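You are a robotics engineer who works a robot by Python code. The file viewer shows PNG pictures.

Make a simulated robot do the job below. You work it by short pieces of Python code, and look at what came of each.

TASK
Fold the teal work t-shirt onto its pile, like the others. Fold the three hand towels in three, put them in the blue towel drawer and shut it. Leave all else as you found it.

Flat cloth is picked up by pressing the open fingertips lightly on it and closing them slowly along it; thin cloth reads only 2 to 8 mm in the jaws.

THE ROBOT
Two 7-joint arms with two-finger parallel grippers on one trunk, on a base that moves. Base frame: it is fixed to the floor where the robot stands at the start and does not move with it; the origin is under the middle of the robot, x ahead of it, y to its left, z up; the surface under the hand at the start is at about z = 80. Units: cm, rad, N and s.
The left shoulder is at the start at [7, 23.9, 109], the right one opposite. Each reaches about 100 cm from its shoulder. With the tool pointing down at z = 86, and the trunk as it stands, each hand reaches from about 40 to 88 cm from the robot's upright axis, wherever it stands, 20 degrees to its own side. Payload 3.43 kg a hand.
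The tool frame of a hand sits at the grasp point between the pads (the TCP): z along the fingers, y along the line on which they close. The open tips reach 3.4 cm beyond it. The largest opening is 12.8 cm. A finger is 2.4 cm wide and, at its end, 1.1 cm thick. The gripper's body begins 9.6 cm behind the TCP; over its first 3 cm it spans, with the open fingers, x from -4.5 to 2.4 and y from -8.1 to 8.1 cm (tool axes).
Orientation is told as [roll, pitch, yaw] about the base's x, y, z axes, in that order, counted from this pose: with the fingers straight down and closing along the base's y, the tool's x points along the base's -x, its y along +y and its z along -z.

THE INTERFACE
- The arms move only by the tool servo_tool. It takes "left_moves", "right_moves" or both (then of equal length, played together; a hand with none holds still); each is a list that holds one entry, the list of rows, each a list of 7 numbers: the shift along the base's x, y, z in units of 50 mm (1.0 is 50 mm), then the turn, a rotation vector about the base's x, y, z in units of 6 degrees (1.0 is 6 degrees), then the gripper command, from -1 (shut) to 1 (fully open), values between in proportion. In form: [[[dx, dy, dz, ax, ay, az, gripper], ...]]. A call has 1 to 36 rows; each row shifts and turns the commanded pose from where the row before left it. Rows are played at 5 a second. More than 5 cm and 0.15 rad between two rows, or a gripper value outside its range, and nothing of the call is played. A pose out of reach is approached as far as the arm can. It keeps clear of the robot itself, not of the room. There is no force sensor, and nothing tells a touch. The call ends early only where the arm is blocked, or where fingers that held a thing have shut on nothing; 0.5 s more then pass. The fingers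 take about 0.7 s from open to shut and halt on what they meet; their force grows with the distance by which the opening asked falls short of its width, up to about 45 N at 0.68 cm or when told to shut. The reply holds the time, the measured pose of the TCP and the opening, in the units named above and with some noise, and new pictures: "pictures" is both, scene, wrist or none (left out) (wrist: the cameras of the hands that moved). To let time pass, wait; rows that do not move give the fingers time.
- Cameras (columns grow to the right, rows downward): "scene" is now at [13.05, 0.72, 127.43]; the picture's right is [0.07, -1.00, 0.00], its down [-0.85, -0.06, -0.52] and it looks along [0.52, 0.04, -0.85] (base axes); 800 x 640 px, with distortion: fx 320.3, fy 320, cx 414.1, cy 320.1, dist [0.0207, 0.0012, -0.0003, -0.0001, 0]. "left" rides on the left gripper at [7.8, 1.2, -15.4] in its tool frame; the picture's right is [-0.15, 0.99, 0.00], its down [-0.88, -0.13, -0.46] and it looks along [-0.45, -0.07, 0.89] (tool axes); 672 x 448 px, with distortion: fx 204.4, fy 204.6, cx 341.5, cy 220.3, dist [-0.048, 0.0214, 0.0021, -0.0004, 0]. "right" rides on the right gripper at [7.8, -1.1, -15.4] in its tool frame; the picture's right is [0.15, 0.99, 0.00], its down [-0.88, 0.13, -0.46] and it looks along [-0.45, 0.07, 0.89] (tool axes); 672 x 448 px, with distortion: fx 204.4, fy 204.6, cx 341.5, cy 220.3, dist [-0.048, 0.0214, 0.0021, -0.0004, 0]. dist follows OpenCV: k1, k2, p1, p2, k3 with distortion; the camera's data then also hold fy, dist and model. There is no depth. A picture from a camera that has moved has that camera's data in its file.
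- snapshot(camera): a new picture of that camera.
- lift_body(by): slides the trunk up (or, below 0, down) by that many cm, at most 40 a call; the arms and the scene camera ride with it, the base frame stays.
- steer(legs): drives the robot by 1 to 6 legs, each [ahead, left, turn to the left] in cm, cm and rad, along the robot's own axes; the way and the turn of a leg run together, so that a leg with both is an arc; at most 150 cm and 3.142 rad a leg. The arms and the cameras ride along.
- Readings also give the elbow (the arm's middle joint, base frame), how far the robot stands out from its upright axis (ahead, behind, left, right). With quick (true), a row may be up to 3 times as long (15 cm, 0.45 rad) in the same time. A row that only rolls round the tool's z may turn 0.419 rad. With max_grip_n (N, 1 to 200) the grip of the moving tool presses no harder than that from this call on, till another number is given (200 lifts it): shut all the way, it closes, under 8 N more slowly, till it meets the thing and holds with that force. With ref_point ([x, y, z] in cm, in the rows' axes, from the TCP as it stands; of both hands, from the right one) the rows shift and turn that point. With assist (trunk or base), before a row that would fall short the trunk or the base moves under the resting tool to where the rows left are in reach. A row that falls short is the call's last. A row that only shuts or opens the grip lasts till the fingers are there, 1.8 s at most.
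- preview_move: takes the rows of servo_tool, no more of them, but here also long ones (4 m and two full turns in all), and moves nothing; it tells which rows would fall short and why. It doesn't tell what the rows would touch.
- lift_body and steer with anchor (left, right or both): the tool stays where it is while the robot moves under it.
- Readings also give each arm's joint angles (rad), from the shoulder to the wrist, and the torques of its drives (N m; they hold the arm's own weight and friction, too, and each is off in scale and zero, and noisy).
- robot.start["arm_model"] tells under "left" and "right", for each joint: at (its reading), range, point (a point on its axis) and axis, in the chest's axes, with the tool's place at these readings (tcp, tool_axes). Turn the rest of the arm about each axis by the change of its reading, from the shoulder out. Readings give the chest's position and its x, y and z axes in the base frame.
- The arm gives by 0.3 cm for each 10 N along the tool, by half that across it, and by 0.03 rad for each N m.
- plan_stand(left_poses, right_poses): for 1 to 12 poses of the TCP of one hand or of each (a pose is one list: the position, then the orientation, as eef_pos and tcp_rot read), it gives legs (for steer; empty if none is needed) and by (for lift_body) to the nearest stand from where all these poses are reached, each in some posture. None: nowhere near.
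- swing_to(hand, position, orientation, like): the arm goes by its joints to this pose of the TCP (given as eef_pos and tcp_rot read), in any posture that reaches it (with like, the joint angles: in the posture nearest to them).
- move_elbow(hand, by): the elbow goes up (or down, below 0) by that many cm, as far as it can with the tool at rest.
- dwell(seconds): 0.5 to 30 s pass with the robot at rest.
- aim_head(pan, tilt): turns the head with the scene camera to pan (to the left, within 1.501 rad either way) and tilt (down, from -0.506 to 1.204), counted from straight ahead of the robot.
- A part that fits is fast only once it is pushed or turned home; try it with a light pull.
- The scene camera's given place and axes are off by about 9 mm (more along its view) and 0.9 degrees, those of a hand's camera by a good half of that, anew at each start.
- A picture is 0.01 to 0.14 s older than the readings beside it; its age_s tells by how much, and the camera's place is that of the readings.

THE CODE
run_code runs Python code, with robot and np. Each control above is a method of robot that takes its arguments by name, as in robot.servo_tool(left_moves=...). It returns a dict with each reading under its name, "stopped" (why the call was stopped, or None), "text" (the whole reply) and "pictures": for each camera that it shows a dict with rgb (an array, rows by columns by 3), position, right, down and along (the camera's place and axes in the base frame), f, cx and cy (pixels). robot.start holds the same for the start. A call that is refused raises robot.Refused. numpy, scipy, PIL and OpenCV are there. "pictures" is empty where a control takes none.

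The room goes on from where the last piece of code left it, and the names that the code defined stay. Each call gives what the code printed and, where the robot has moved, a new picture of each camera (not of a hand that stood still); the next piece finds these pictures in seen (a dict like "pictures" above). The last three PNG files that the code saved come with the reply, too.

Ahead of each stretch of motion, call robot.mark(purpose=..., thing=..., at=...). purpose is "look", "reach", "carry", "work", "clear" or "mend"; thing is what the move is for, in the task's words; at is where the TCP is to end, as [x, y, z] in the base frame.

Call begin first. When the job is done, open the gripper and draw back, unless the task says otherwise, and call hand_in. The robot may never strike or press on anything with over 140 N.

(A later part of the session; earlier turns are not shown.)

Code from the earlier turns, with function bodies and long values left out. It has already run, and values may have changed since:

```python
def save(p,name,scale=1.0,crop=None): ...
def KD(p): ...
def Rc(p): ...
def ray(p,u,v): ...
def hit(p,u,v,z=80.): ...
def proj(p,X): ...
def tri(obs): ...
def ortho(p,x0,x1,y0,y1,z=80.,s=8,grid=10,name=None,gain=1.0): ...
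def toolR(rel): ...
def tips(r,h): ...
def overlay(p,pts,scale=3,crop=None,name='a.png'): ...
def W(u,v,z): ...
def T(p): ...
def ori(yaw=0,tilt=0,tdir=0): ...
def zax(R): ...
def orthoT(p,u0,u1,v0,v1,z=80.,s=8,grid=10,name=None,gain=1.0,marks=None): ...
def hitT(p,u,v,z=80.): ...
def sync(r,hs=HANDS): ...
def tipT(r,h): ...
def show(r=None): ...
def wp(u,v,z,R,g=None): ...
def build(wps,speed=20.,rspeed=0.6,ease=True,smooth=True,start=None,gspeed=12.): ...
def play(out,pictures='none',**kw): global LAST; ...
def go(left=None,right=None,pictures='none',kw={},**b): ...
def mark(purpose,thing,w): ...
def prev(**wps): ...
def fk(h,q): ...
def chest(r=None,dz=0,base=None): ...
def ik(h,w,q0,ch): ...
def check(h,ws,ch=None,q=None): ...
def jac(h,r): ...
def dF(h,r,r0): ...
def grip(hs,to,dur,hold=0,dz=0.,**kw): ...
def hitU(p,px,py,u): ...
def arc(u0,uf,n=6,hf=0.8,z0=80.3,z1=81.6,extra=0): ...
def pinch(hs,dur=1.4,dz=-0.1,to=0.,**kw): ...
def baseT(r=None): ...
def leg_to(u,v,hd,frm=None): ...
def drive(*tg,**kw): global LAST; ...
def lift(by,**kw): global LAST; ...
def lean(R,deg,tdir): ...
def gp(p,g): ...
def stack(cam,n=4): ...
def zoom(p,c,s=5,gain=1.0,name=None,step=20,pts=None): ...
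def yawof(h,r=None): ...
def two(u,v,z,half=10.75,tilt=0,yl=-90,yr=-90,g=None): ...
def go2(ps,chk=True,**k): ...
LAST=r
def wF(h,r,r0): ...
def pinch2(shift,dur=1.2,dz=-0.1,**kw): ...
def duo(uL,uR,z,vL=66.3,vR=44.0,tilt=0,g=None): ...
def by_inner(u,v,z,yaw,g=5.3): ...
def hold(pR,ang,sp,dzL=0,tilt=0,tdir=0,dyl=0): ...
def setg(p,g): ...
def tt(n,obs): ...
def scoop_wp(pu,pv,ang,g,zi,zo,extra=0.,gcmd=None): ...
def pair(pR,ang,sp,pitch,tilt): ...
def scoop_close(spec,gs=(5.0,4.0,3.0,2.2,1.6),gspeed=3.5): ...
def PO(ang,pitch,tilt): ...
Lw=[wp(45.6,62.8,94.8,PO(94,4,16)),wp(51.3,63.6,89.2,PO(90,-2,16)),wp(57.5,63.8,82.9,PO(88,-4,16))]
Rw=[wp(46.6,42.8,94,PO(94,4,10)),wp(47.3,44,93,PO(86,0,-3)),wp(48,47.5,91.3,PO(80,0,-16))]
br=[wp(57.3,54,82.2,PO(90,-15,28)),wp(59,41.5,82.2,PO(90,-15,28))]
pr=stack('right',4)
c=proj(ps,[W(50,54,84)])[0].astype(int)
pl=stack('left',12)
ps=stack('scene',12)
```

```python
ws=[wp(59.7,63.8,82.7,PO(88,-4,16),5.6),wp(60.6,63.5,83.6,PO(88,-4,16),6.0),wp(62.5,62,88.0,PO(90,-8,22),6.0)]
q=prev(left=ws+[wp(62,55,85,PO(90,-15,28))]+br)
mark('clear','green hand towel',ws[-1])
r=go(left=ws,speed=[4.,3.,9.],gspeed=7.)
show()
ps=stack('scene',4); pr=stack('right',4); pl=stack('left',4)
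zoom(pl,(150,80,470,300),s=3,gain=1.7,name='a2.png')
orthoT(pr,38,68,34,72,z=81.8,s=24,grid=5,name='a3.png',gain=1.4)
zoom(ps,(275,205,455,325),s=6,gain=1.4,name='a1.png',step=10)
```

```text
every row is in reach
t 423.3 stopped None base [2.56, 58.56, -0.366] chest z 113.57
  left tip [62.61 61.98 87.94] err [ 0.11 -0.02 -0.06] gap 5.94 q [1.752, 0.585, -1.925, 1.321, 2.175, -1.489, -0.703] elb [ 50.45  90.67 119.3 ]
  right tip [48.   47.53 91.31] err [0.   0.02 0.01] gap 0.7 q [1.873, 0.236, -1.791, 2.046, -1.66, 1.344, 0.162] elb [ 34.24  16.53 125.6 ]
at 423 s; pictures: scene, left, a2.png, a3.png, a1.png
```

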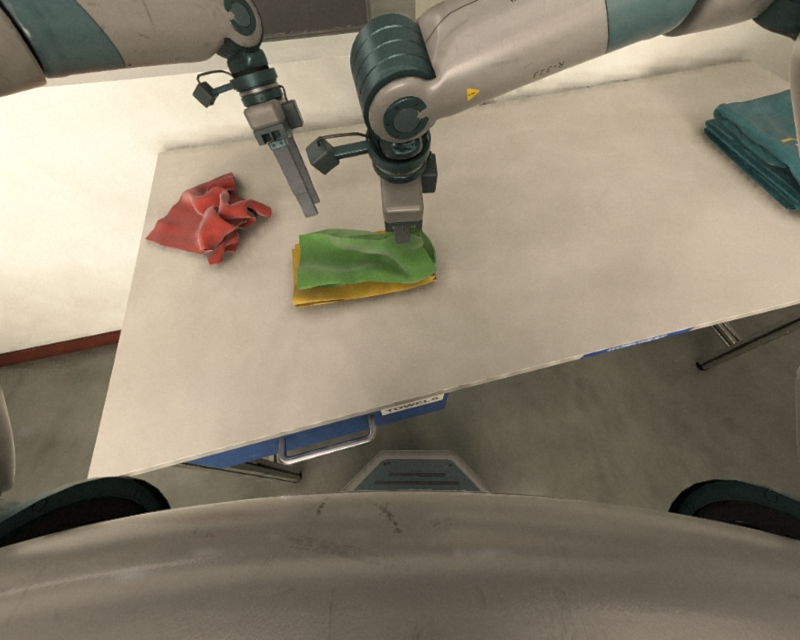

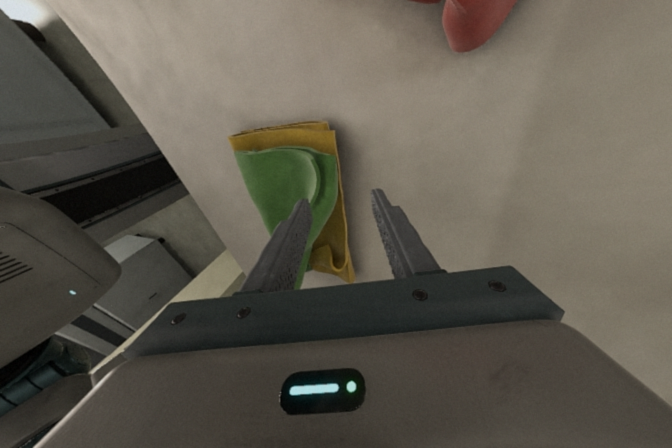

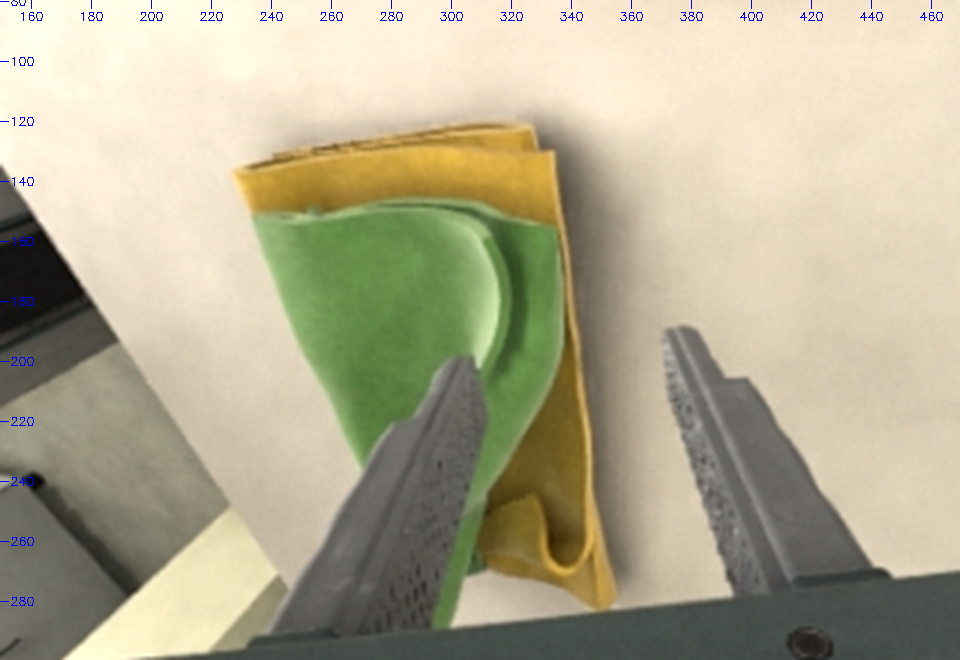

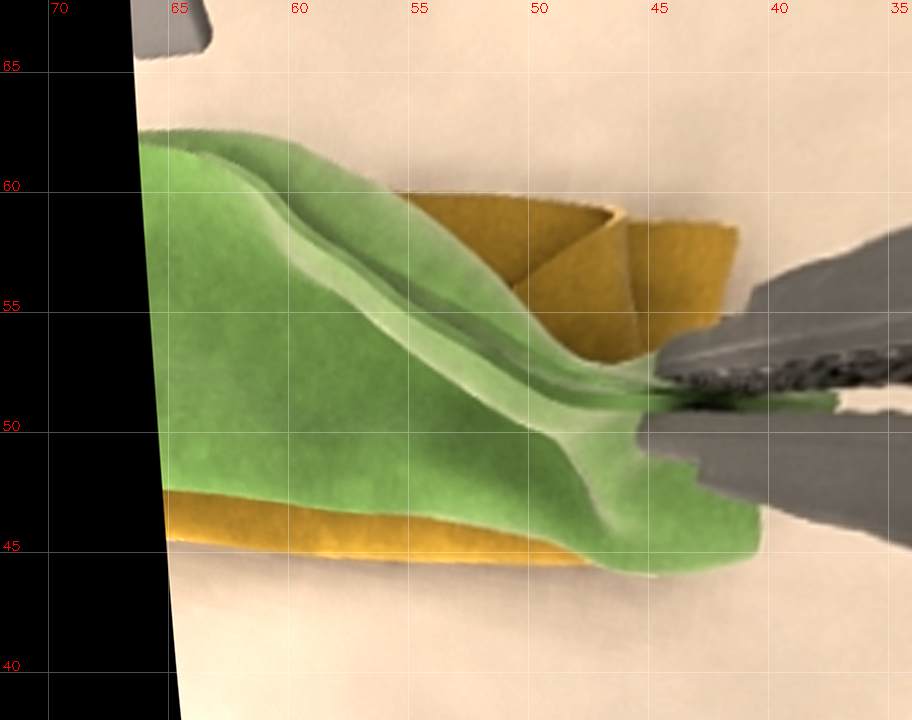

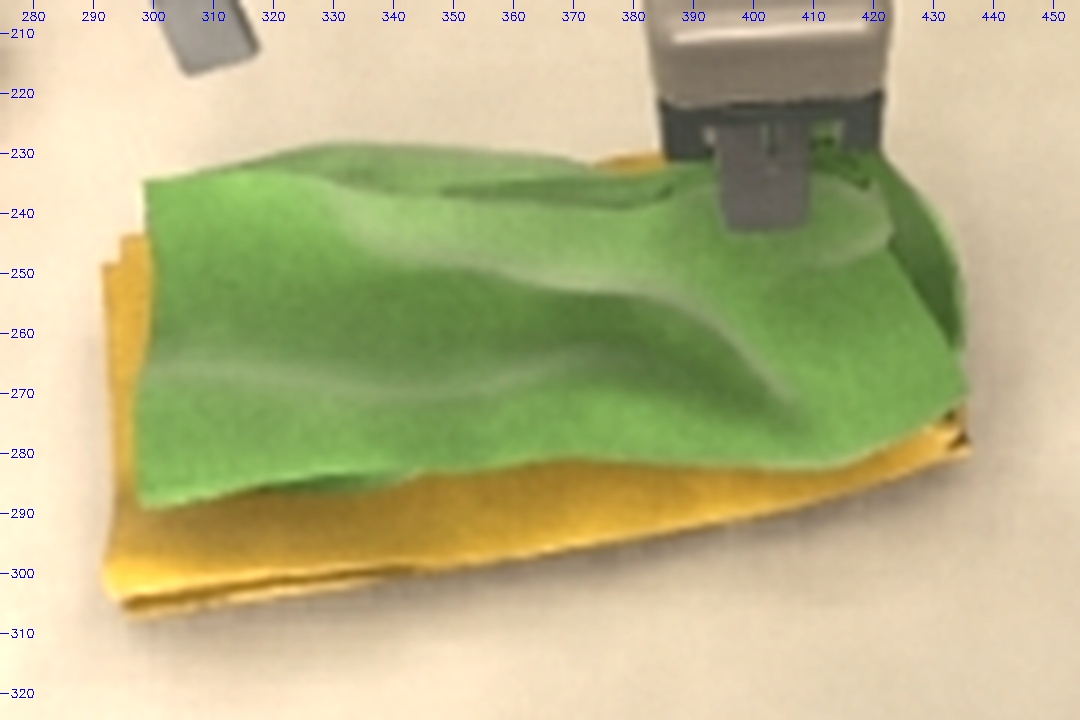

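```python
Ob=PO(90,-15,28)
ws=[wp(62.3,56.5,85.0,Ob,0.5),wp(58.5,53.6,82.8,Ob,0.),wp(56.2,52.3,82.5,Ob,0.),wp(56.3,48.5,82.7,Ob,0.),wp(57.0,44.8,83.0,Ob,0.),wp(57.6,41.5,82.3,Ob,0.)]
q=prev(left=ws); assert 'every row' in q['text']
mark('mend','yellow hand towel',ws[-1])
r=go(left=ws,speed=[12.,9.,7.,6.,6.,6.],gspeed=10.)
show()
ps=stack('scene',4); pr=stack('right',4); pl=stack('left',4)
zoom(pl,(150,60,470,300),s=3,gain=1.7,name='a2.png')
orthoT(pr,38,68,34,72,z=81.8,s=24,grid=5,name='a3.png',gain=1.4)
zoom(ps,(275,185,475,325),s=5,gain=1.4,name='a1.png',step=10)
```

```text
every row is in reach
t 427.5 stopped None base [2.56, 58.55, -0.366] chest z 113.6
  left tip [57.71 41.47 82.25] err [ 0.1  -0.05 -0.04] gap 0.0 q [1.58, 0.229, -1.845, 1.079, 2.262, -1.381, -0.66] elb [ 51.88  75.44 113.1 ]
  right tip [47.98 47.47 91.31] err [-0.03 -0.04  0.01] gap 0.7 q [1.876, 0.234, -1.796, 2.047, -1.66, 1.34, 0.162] elb [ 34.24  16.53 125.7 ]
at 427 s; pictures: scene, left, a2.png, a3.png, a1.png
```

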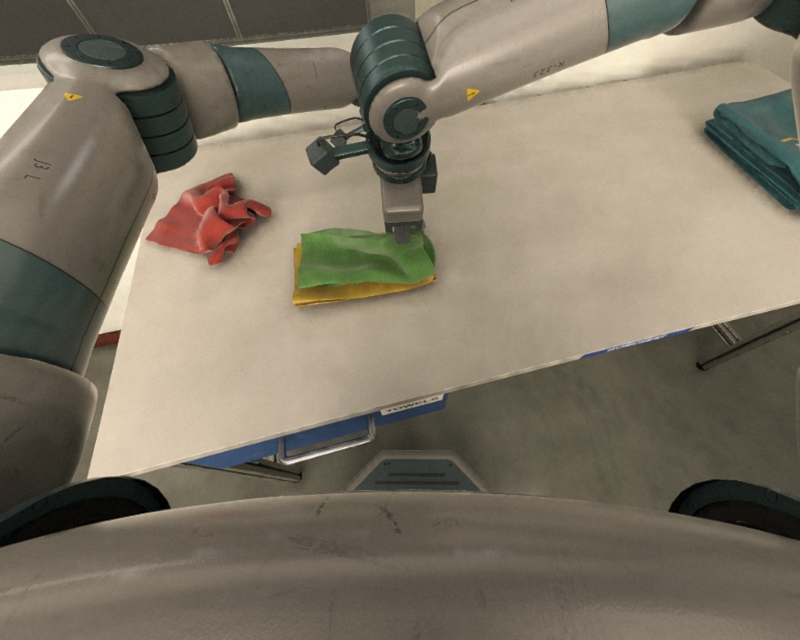

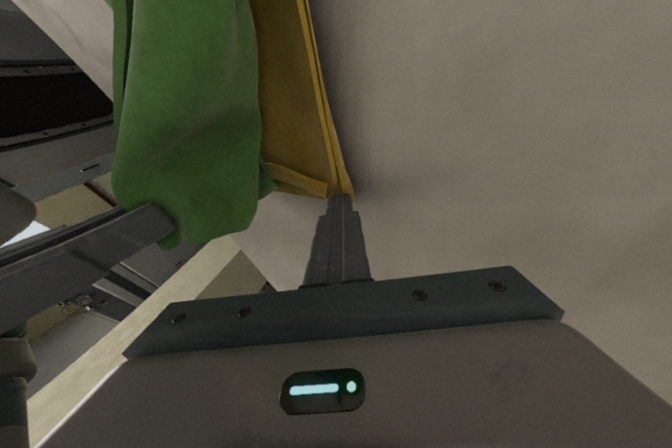

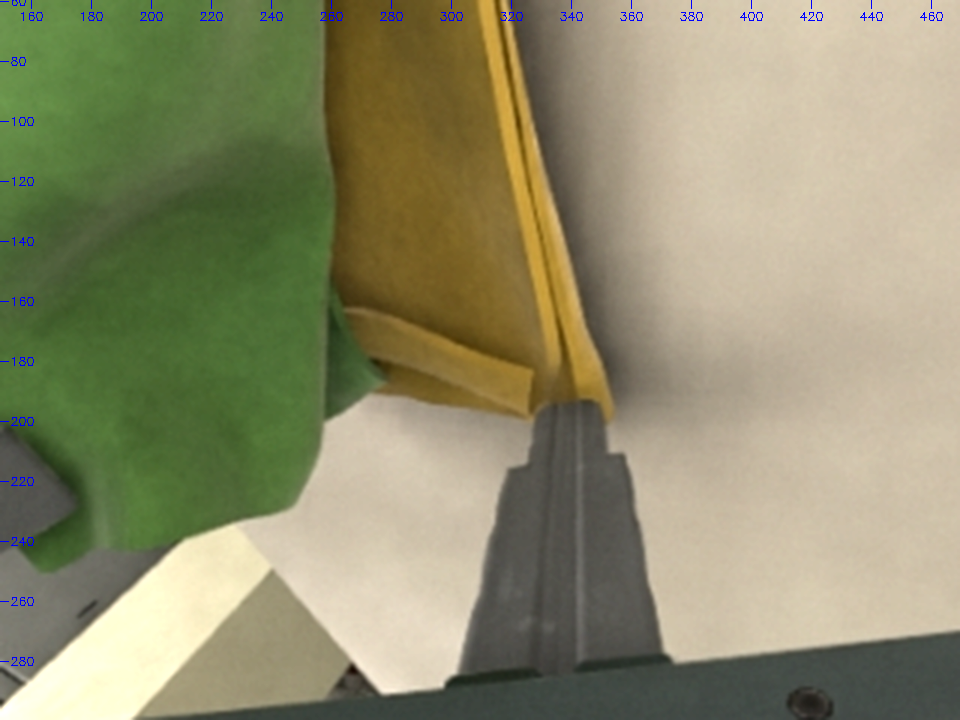

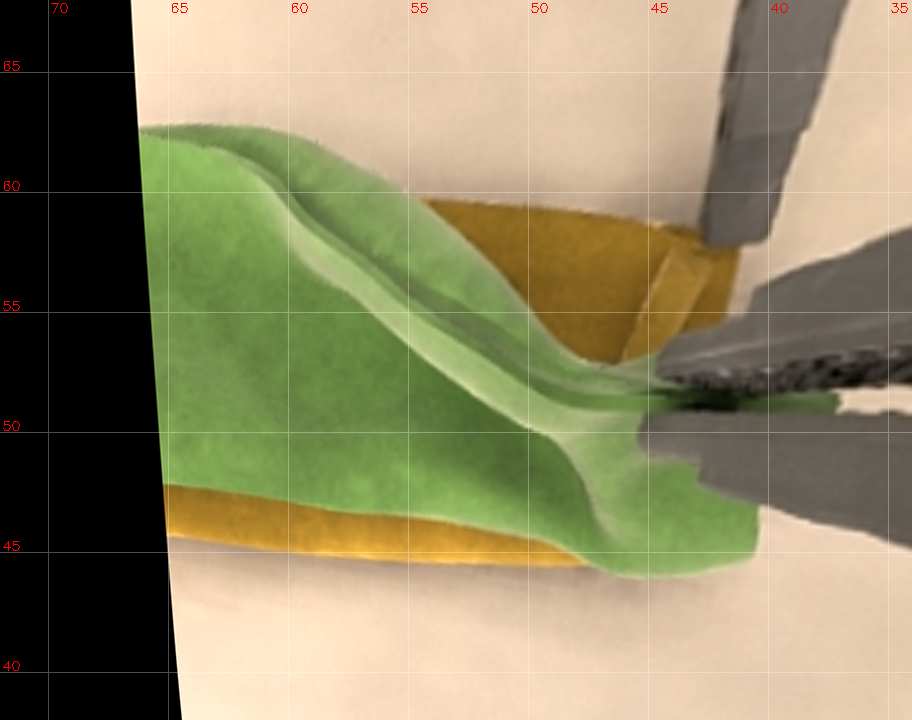

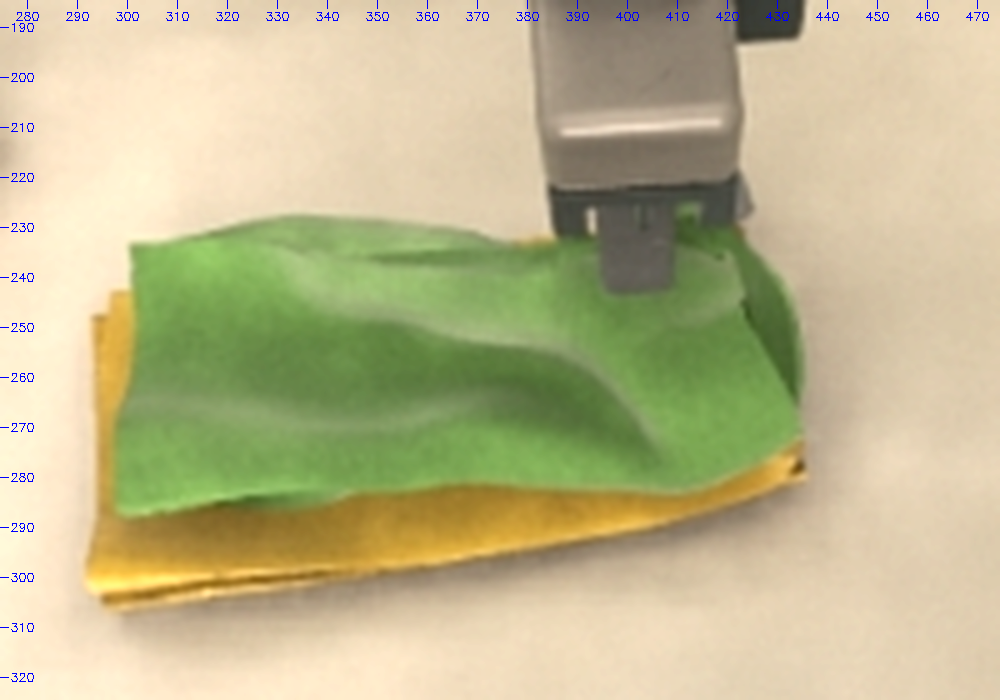

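```python
pl=stack('left',10); pr=stack('right',8)
zoom(pl,(245,135,365,215),s=9,gain=2.2,name='a2.png',step=10)
zoom(pr,(345,150,420,225),s=10,gain=1.8,name='a3.png',step=10)
```

```text
at 427 s; pictures: a2.png, a3.png
```

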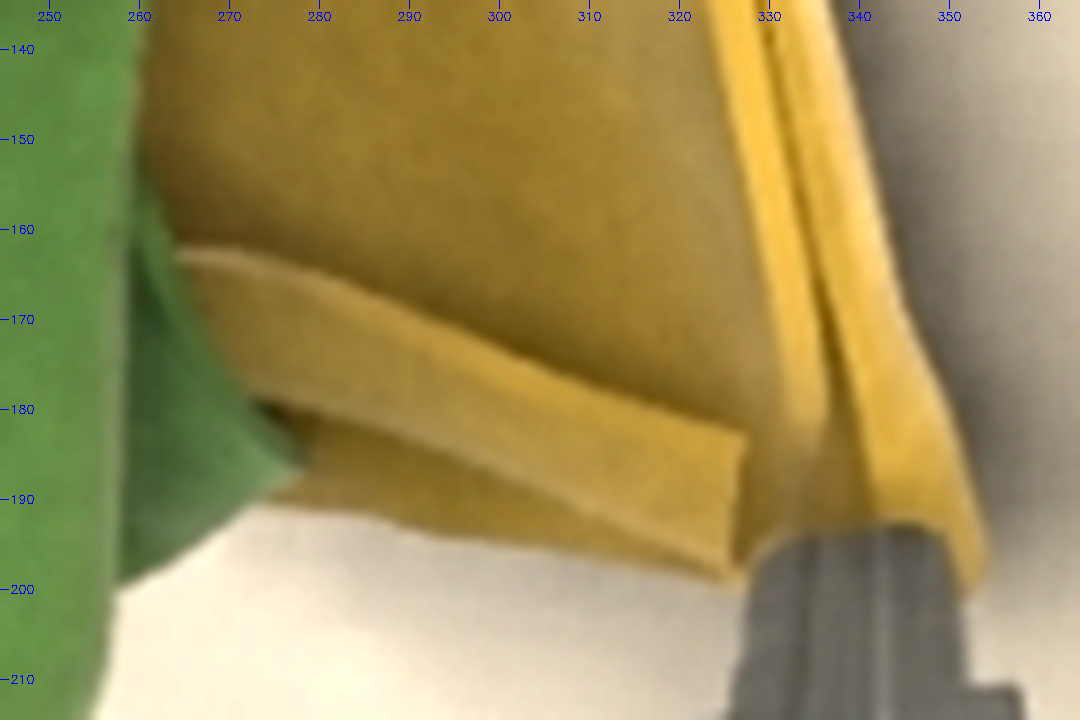

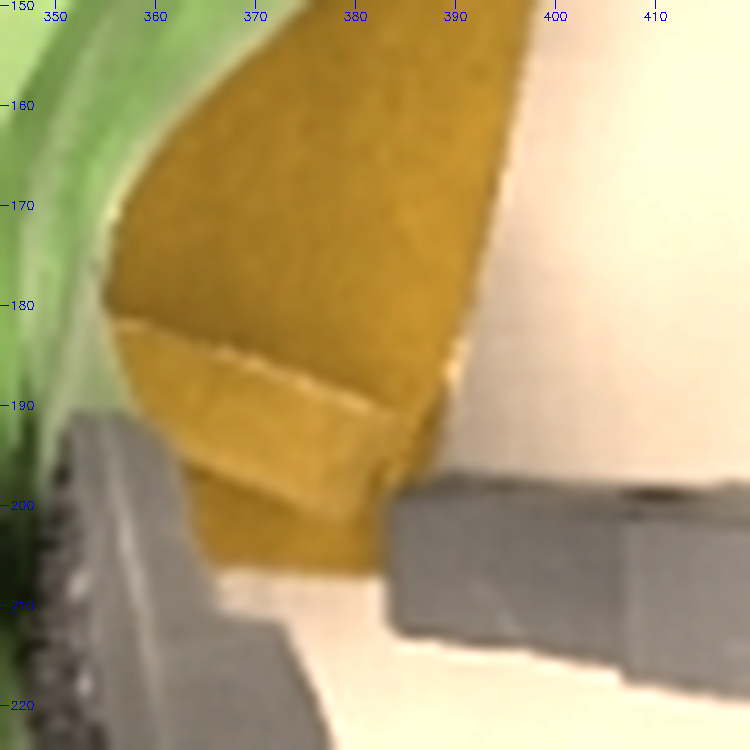

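```python
ws=[wp(60.5,40.6,83.6,Ob,0.),wp(65,45,90,PO(90,-12,22),1.),wp(64,66,98,PO(90,-3,5),5.3)]
q=prev(left=ws); assert 'every row' in q['text']
mark('clear','yellow hand towel',ws[-1])
r=go(left=ws,speed=[8.,14.,22.])
show()
ps=stack('scene',4); pr=stack('right',4); pl=stack('left',4)
orthoT(pr,38,68,34,72,z=81.8,s=24,grid=5,name='a3.png',gain=1.4)
```

```text
every row is in reach
t 430.5 stopped None base [2.56, 58.55, -0.366] chest z 113.68
  left tip [64.13 65.95 97.9 ] err [ 0.13 -0.05 -0.1 ] gap 5.3 q [2.016, 0.677, -1.981, 1.566, 2.014, -1.454, -0.527] elb [ 46.85  95.22 127.7 ]
  right tip [48.   47.54 91.3 ] err [0.   0.03 0.  ] gap 0.73 q [1.874, 0.236, -1.796, 2.046, -1.662, 1.339, 0.162] elb [ 34.24  16.53 125.7 ]
at 431 s; pictures: scene, left, a3.png
```

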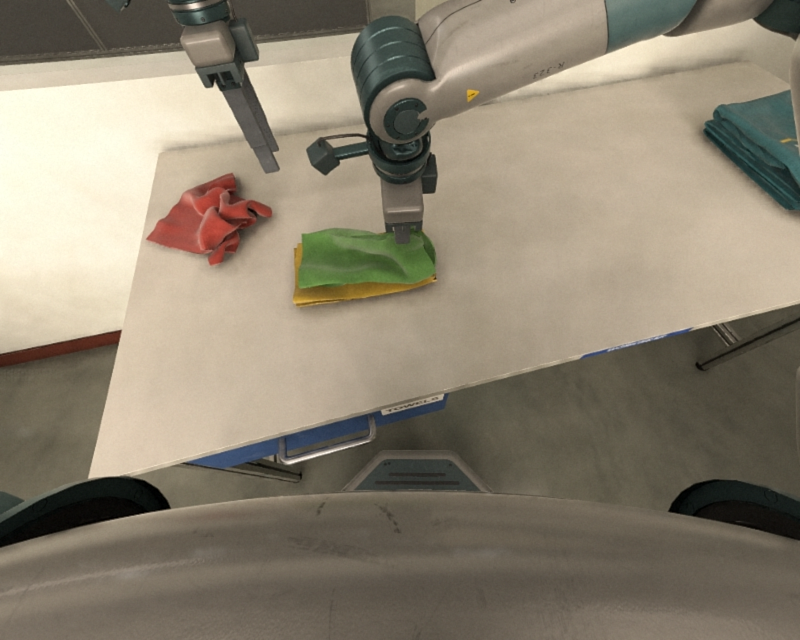

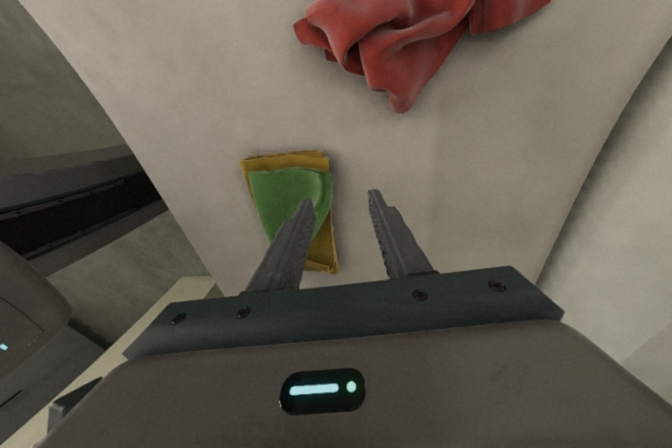

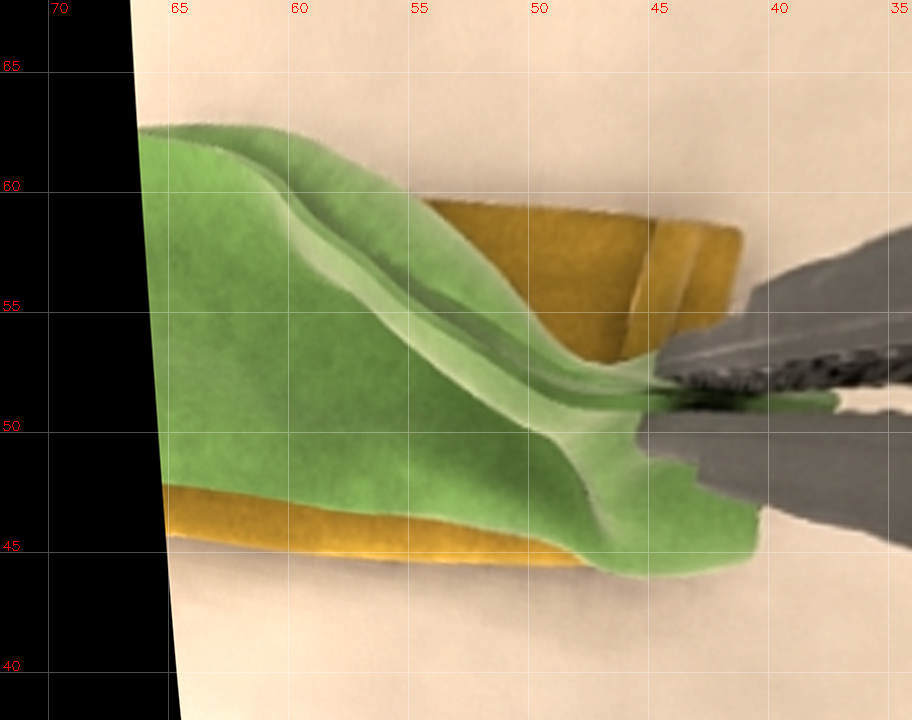

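```python
ws=[wp(52,45.2,89.8,PO(84,0,-4)),wp(56.3,43.8,86.6,PO(88,0,8)),wp(59.3,43.2,83.6,PO(88,0,14))]
q=prev(right=ws); assert 'every row' in q['text']
mark('carry','green hand towel',ws[-1])
r=go(right=ws,speed=9.)
pr0=stack('right',3)
ws=[wp(60.4,43.2,83.7,PO(88,0,14),5.6),wp(61.0,43.2,84.6,PO(88,0,14),6.0),wp(60,44,95,PO(88,0,6),6.0)]
mark('clear','green hand towel',ws[-1])
r=go(right=ws,speed=[4.,3.,16.],gspeed=12.)
show()
ps=stack('scene',6); pr=stack('right',4); pl=stack('left',4)
zoom(ps,(275,205,455,325),s=6,gain=1.3,name='a1.png',step=10)
orthoT(pr,38,68,34,72,z=82.3,s=24,grid=5,name='a2.png',gain=1.3)
zoom(pl,(220,130,380,295),s=6,gain=1.7,name='a3.png')
```

```text
every row is in reach
t 435.7 stopped None base [2.56, 58.56, -0.366] chest z 113.68
  left tip [64.15 65.98 97.96] err [ 0.16 -0.03 -0.04] gap 5.3 q [2.018, 0.677, -1.981, 1.564, 2.018, -1.457, -0.527] elb [ 46.85  95.22 127.8 ]
  right tip [60.07 44.02 94.96] err [ 0.08  0.02 -0.04] gap 6.03 q [1.784, 0.105, -1.705, 1.203, -1.257, 1.611, -0.716] elb [ 37.02  21.56 122.3 ]
at 436 s; pictures: scene, right, a1.png, a2.png, a3.png
```

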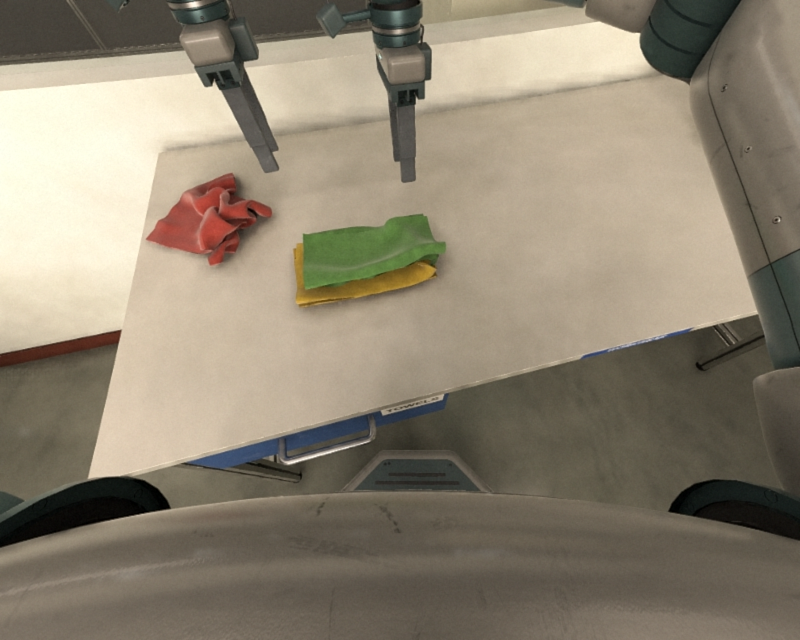

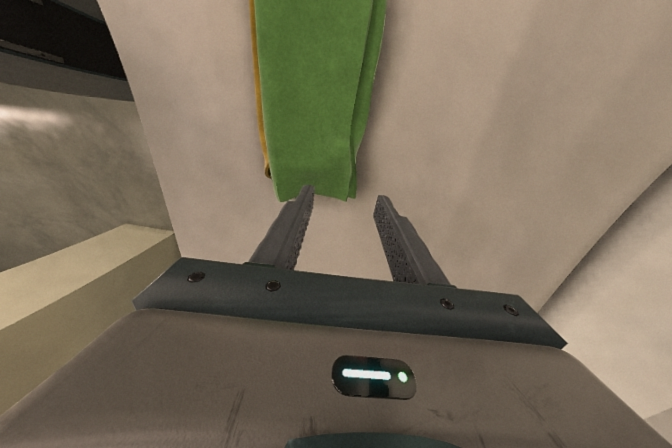

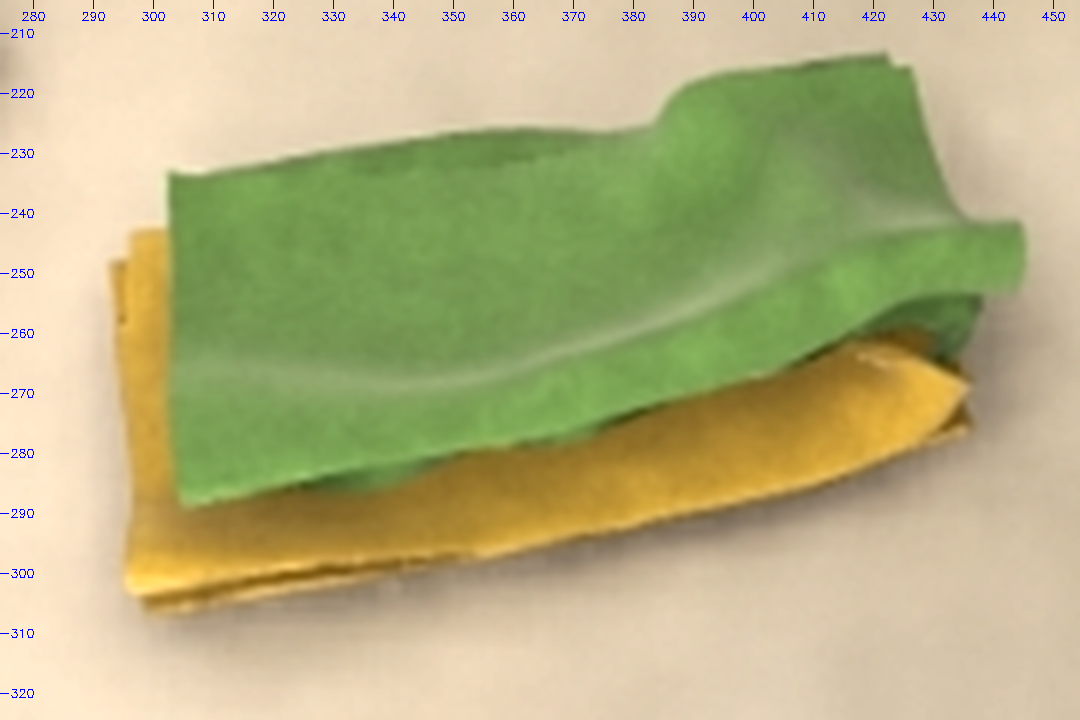

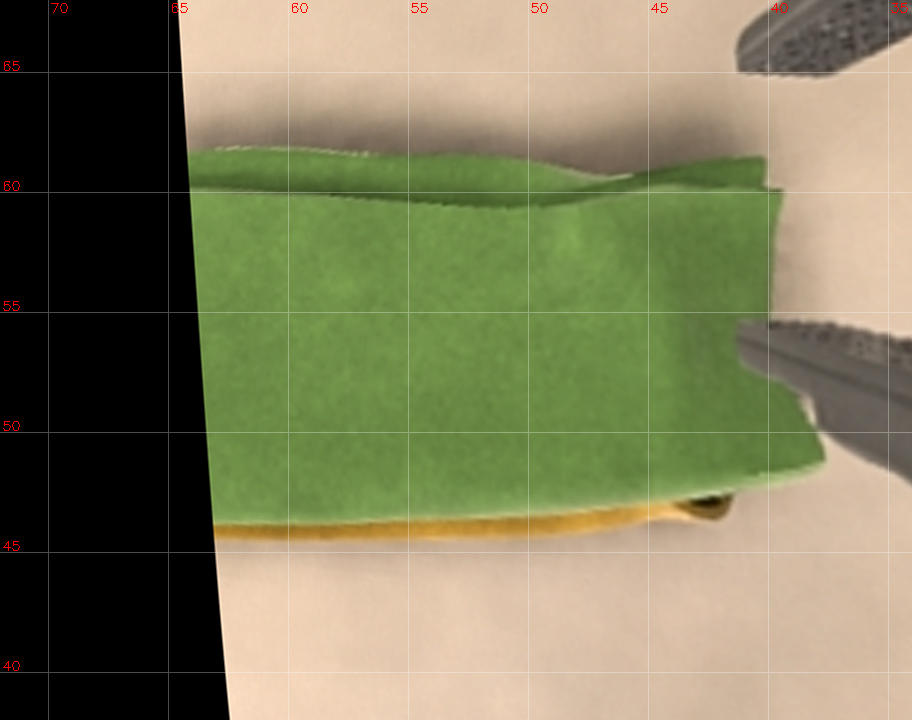

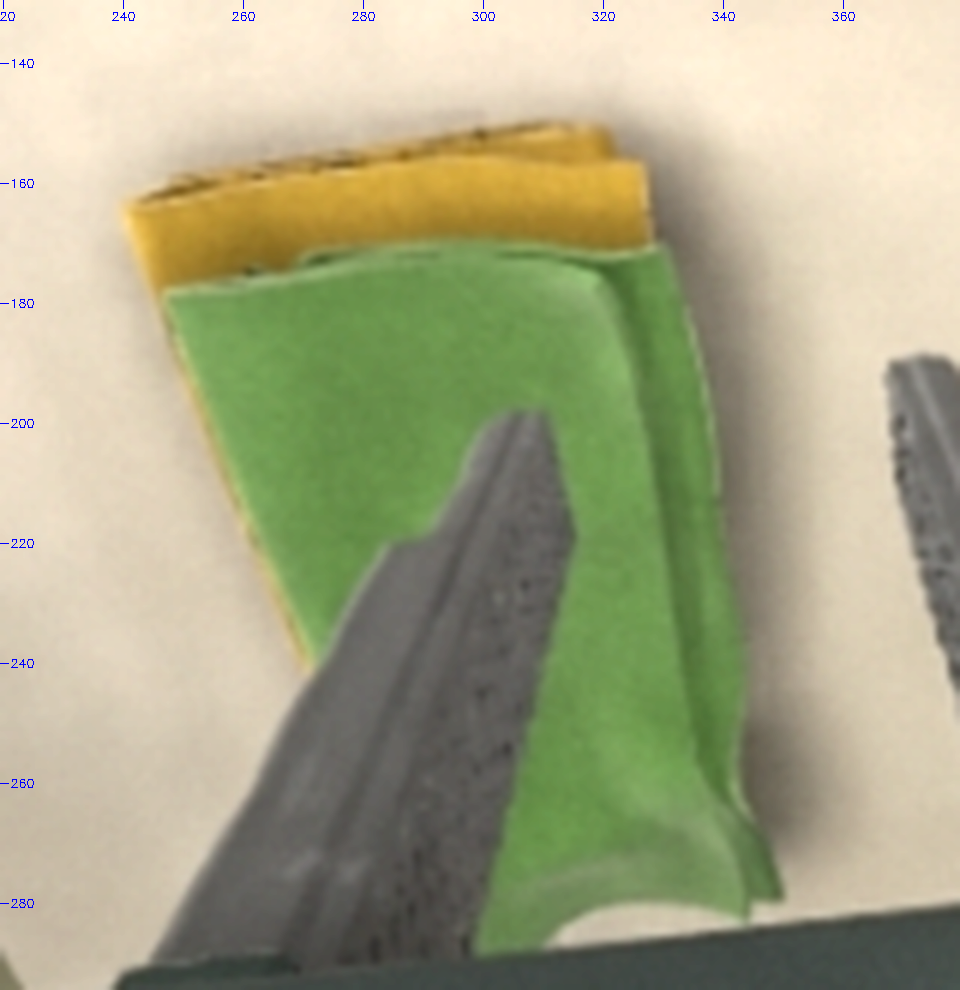

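```python
tt('near right G',[(ps,445,247),(pr,279,199.5)])
tt('far right fold',[(ps,422.5,213.5),(pr,356,198),(pl,350,279)])
tt('far right top',[(ps,426.5,216),(pr,348,200),(pl,344,283)])
tt('far left fold',[(ps,303,233),(pl,329.5,170)])
tt('near left G',[(ps,305,288),(pl,246.5,178)])
tt('near left Y',[(ps,296,302),(pl,239.5,163.5)])
tt('far left Y',[(ps,296,243),(pl,326.5,156.5)])
tt('near right Y',[(ps,436,269),(pr,269,178)])
c=proj(ps,[W(74,84,82)])[0].astype(int); zoom(ps,(c[0]-75,c[1]-60,c[0]+75,c[1]+60),s=7,gain=1.3,name='a1.png',step=10)
zoom(pl,(280,0,570,130),s=4,gain=1.9,name='a2.png')
orthoT(ps,52,96,62,104,z=81.,s=20,grid=5,name='a3.png',gain=1.3)
```

```text
near right G [49.34 38.4  83.92] [0.25, 0.25]
far right fold [61.15 39.77 82.59] [0.36, 0.69, 0.43]
far right top [59.79 39.31 83.09] [0.41, 0.86, 0.57]
far left fold [60.93 65.16 83.28] [0.29, 0.29]
near left G [46.5  65.97 83.96] [0.24, 0.24]
near left Y [45.15 68.24 82.23] [0.23, 0.23]
far left Y [60.48 67.11 81.46] [0.18, 0.18]
near right Y [46.59 40.92 81.25] [0.24, 0.24]
at 436 s; pictures: a1.png, a2.png, a3.png
```

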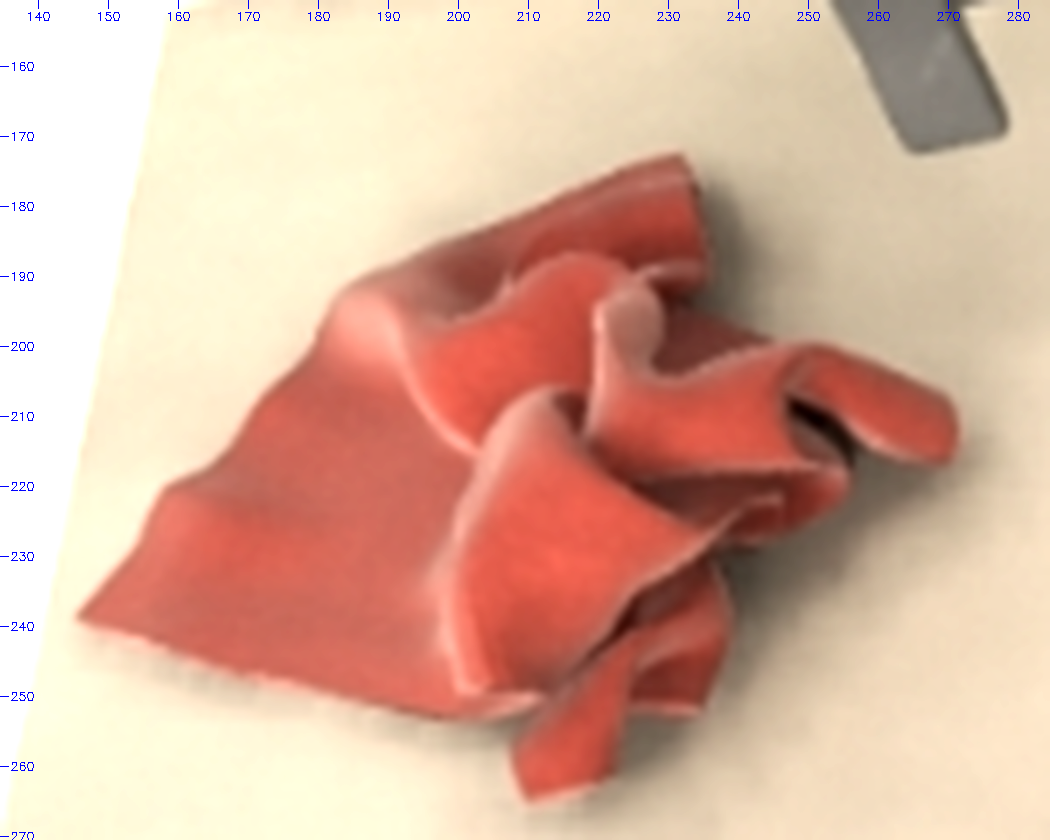

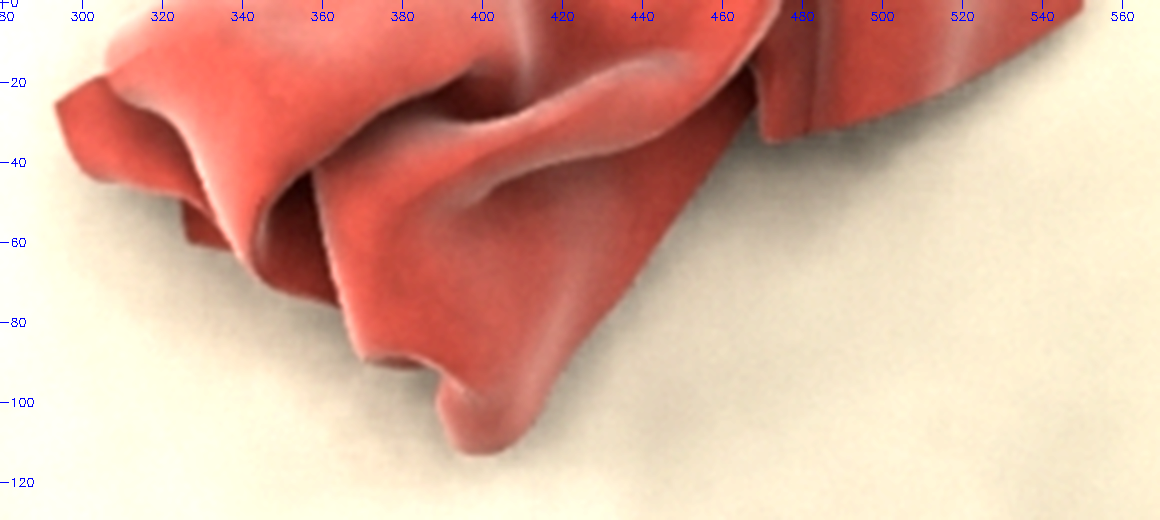

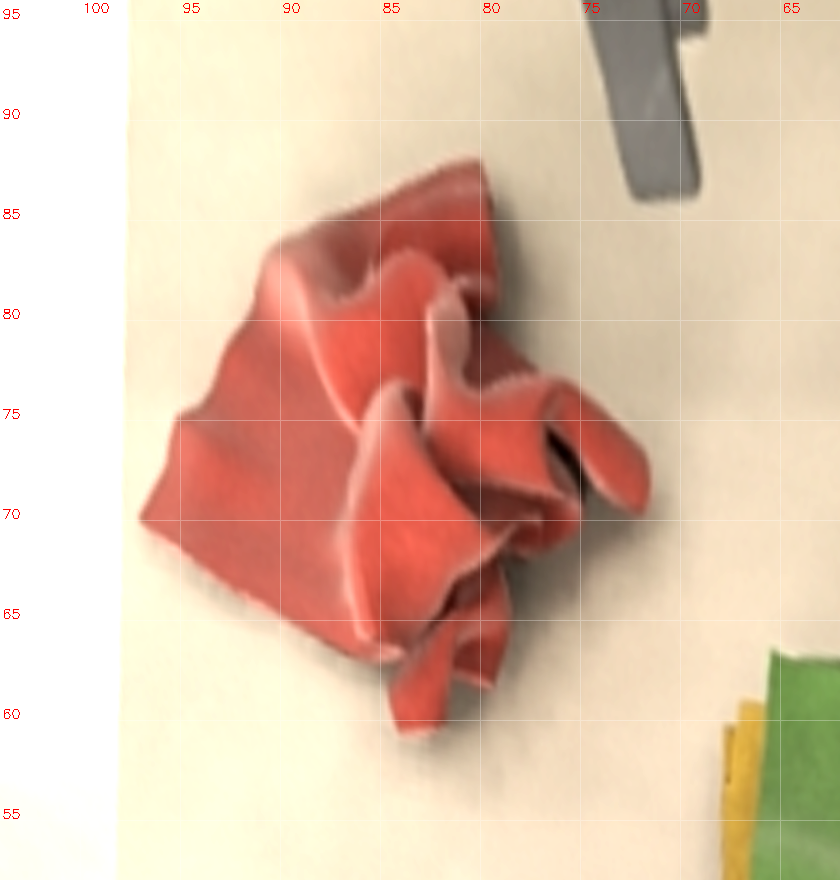

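```python
ws=[wp(67,91,94,ori(-75),5.4)]
q=prev(left=ws); assert 'every row' in q['text']
mark('reach','red hand towel',wp(70.5,93,80,ori(-75)))
r=go(left=ws,speed=22.)
show()
pl2=stack('left',10); ps=stack('scene',6)
zoom(pl2,(190,90,520,300),s=3,gain=1.9,name='a2.png')
orthoT(pl2,54,94,64,102,z=81.,s=24,grid=5,name='a3.png',gain=1.9)
```

```text
every row is in reach
t 437.9 stopped None base [2.56, 58.55, -0.366] chest z 113.68
  left tip [67.12 91.04 93.88] err [ 0.13  0.03 -0.12] gap 5.3 q [2.075, 1.082, -2.105, 1.576, 1.801, -1.489, -0.627] elb [ 38.55 109.82 123.2 ]
  right tip [60.07 43.99 94.94] err [ 0.08 -0.01 -0.06] gap 6.03 q [1.794, 0.105, -1.728, 1.203, -1.237, 1.597, -0.723] elb [ 36.92  21.55 122.7 ]
at 438 s; pictures: scene, left, a2.png, a3.png
```

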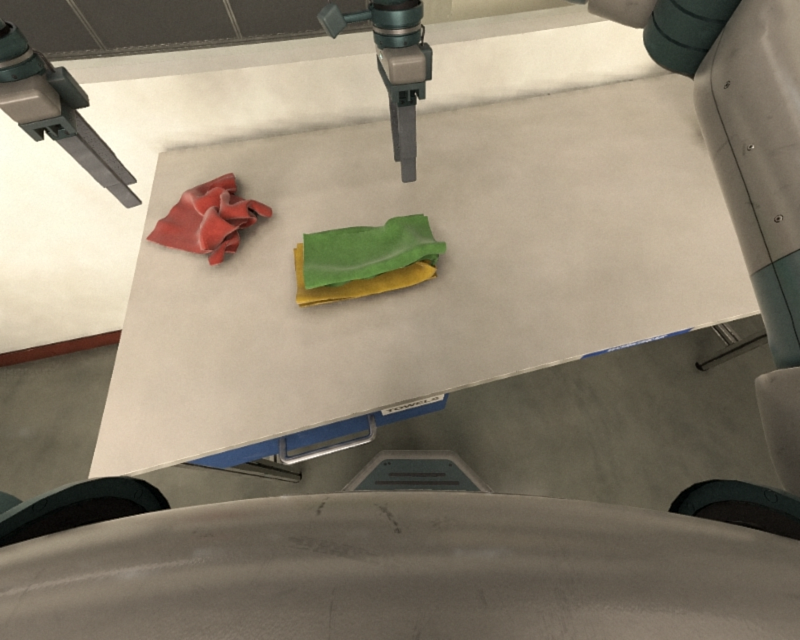

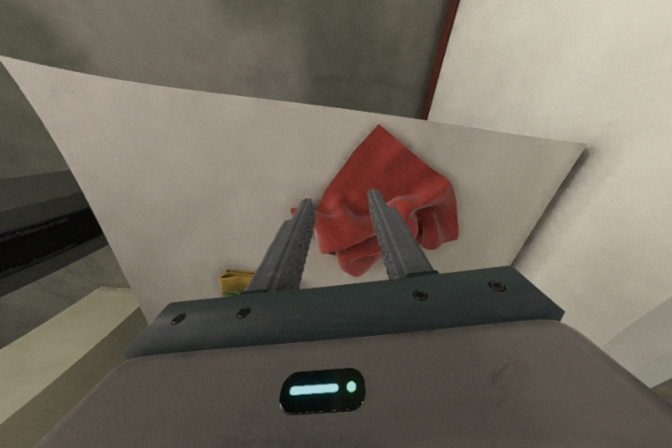

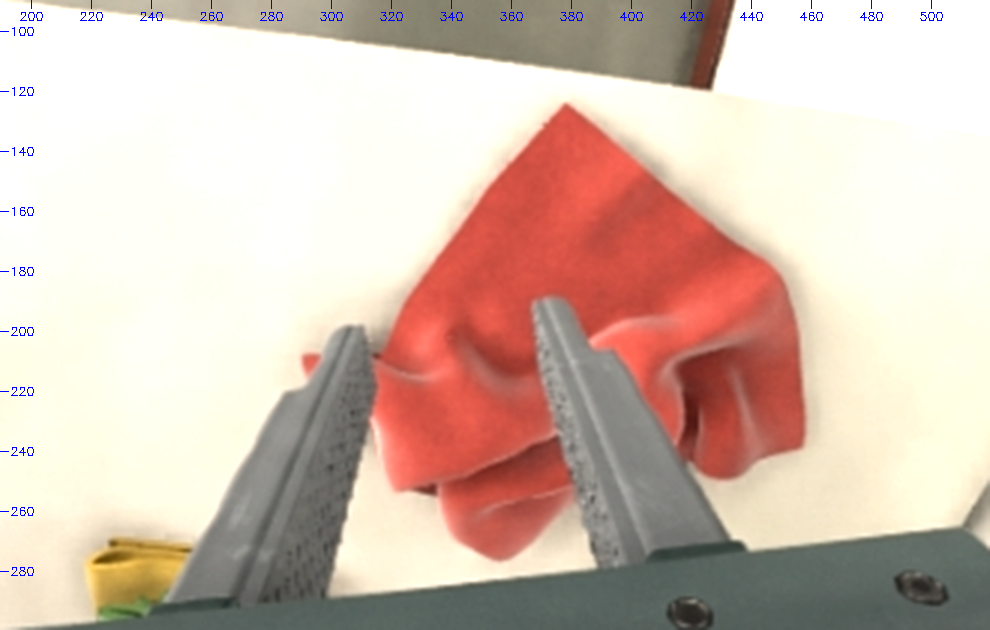

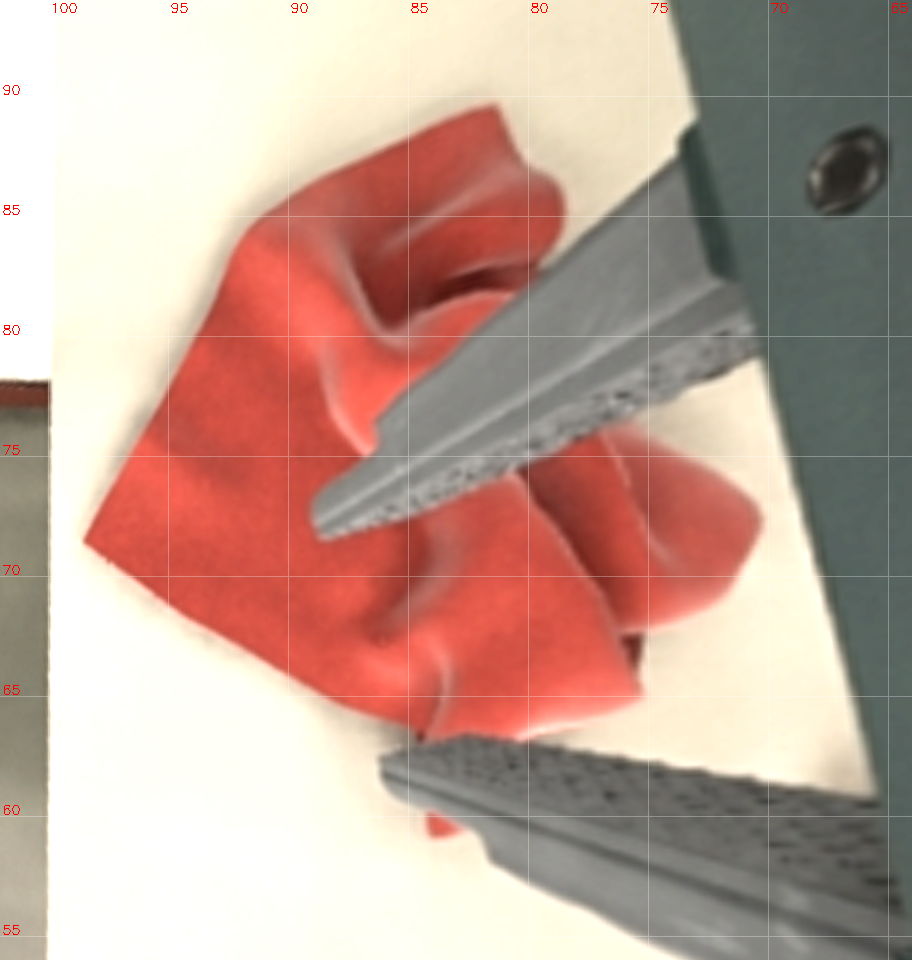

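```python
pl2=stack('left',20); ps=stack('scene',12)
zoom(pl2,(365,115,470,260),s=7,gain=2.0,name='a1.png',step=10)
zoom(ps,(170,160,250,225),s=13,gain=1.3,name='a2.png',step=10)
zoom(pl,(440,0,570,60),s=8,gain=2.0,name='a3.png',step=10)
tt('K',[(ps,146,238.5),(pl2,378,124)])
tt('bend',[(ps,184,192),(pl2,449,180)])
tt('K2',[(ps,232,172.5),(pl2,457.5,238)])
tt('lobe',[(ps,235,190),(pl2,425,246),(pl,471,35)])
tt('tip',[(ps,247,221.5),(pl2,321,253),(pl,343,68)])
for q in [(378,124),(449,180),(457.5,238),(325,192),(400,143),(352,153)]: print(q,hitT(pl2,*q,80.36))
```

```text
K [71.79 98.39 79.45] [0.16, 0.16]
bend [85.14 91.5  79.67] [0.11, 0.11]
K2 [90.71 80.76 79.39] [0.16, 0.16]
lobe [82.73 79.71 80.72] [0.63, 1.42, 0.87]
tip [65.45 77.24 84.23] [1.87, 0.57, 1.46]
(378, 124) [71.54 98.53 80.36]
(449, 180) [84.65 91.74 80.36]
(457.5, 238) [90.16 81.16 80.36]
(325, 192) [64.73 87.33 80.36]
(400, 143) [75.31 96.35 80.36]
(352, 153) [68.35 94.05 80.36]
at 438 s; pictures: a1.png, a2.png, a3.png
```

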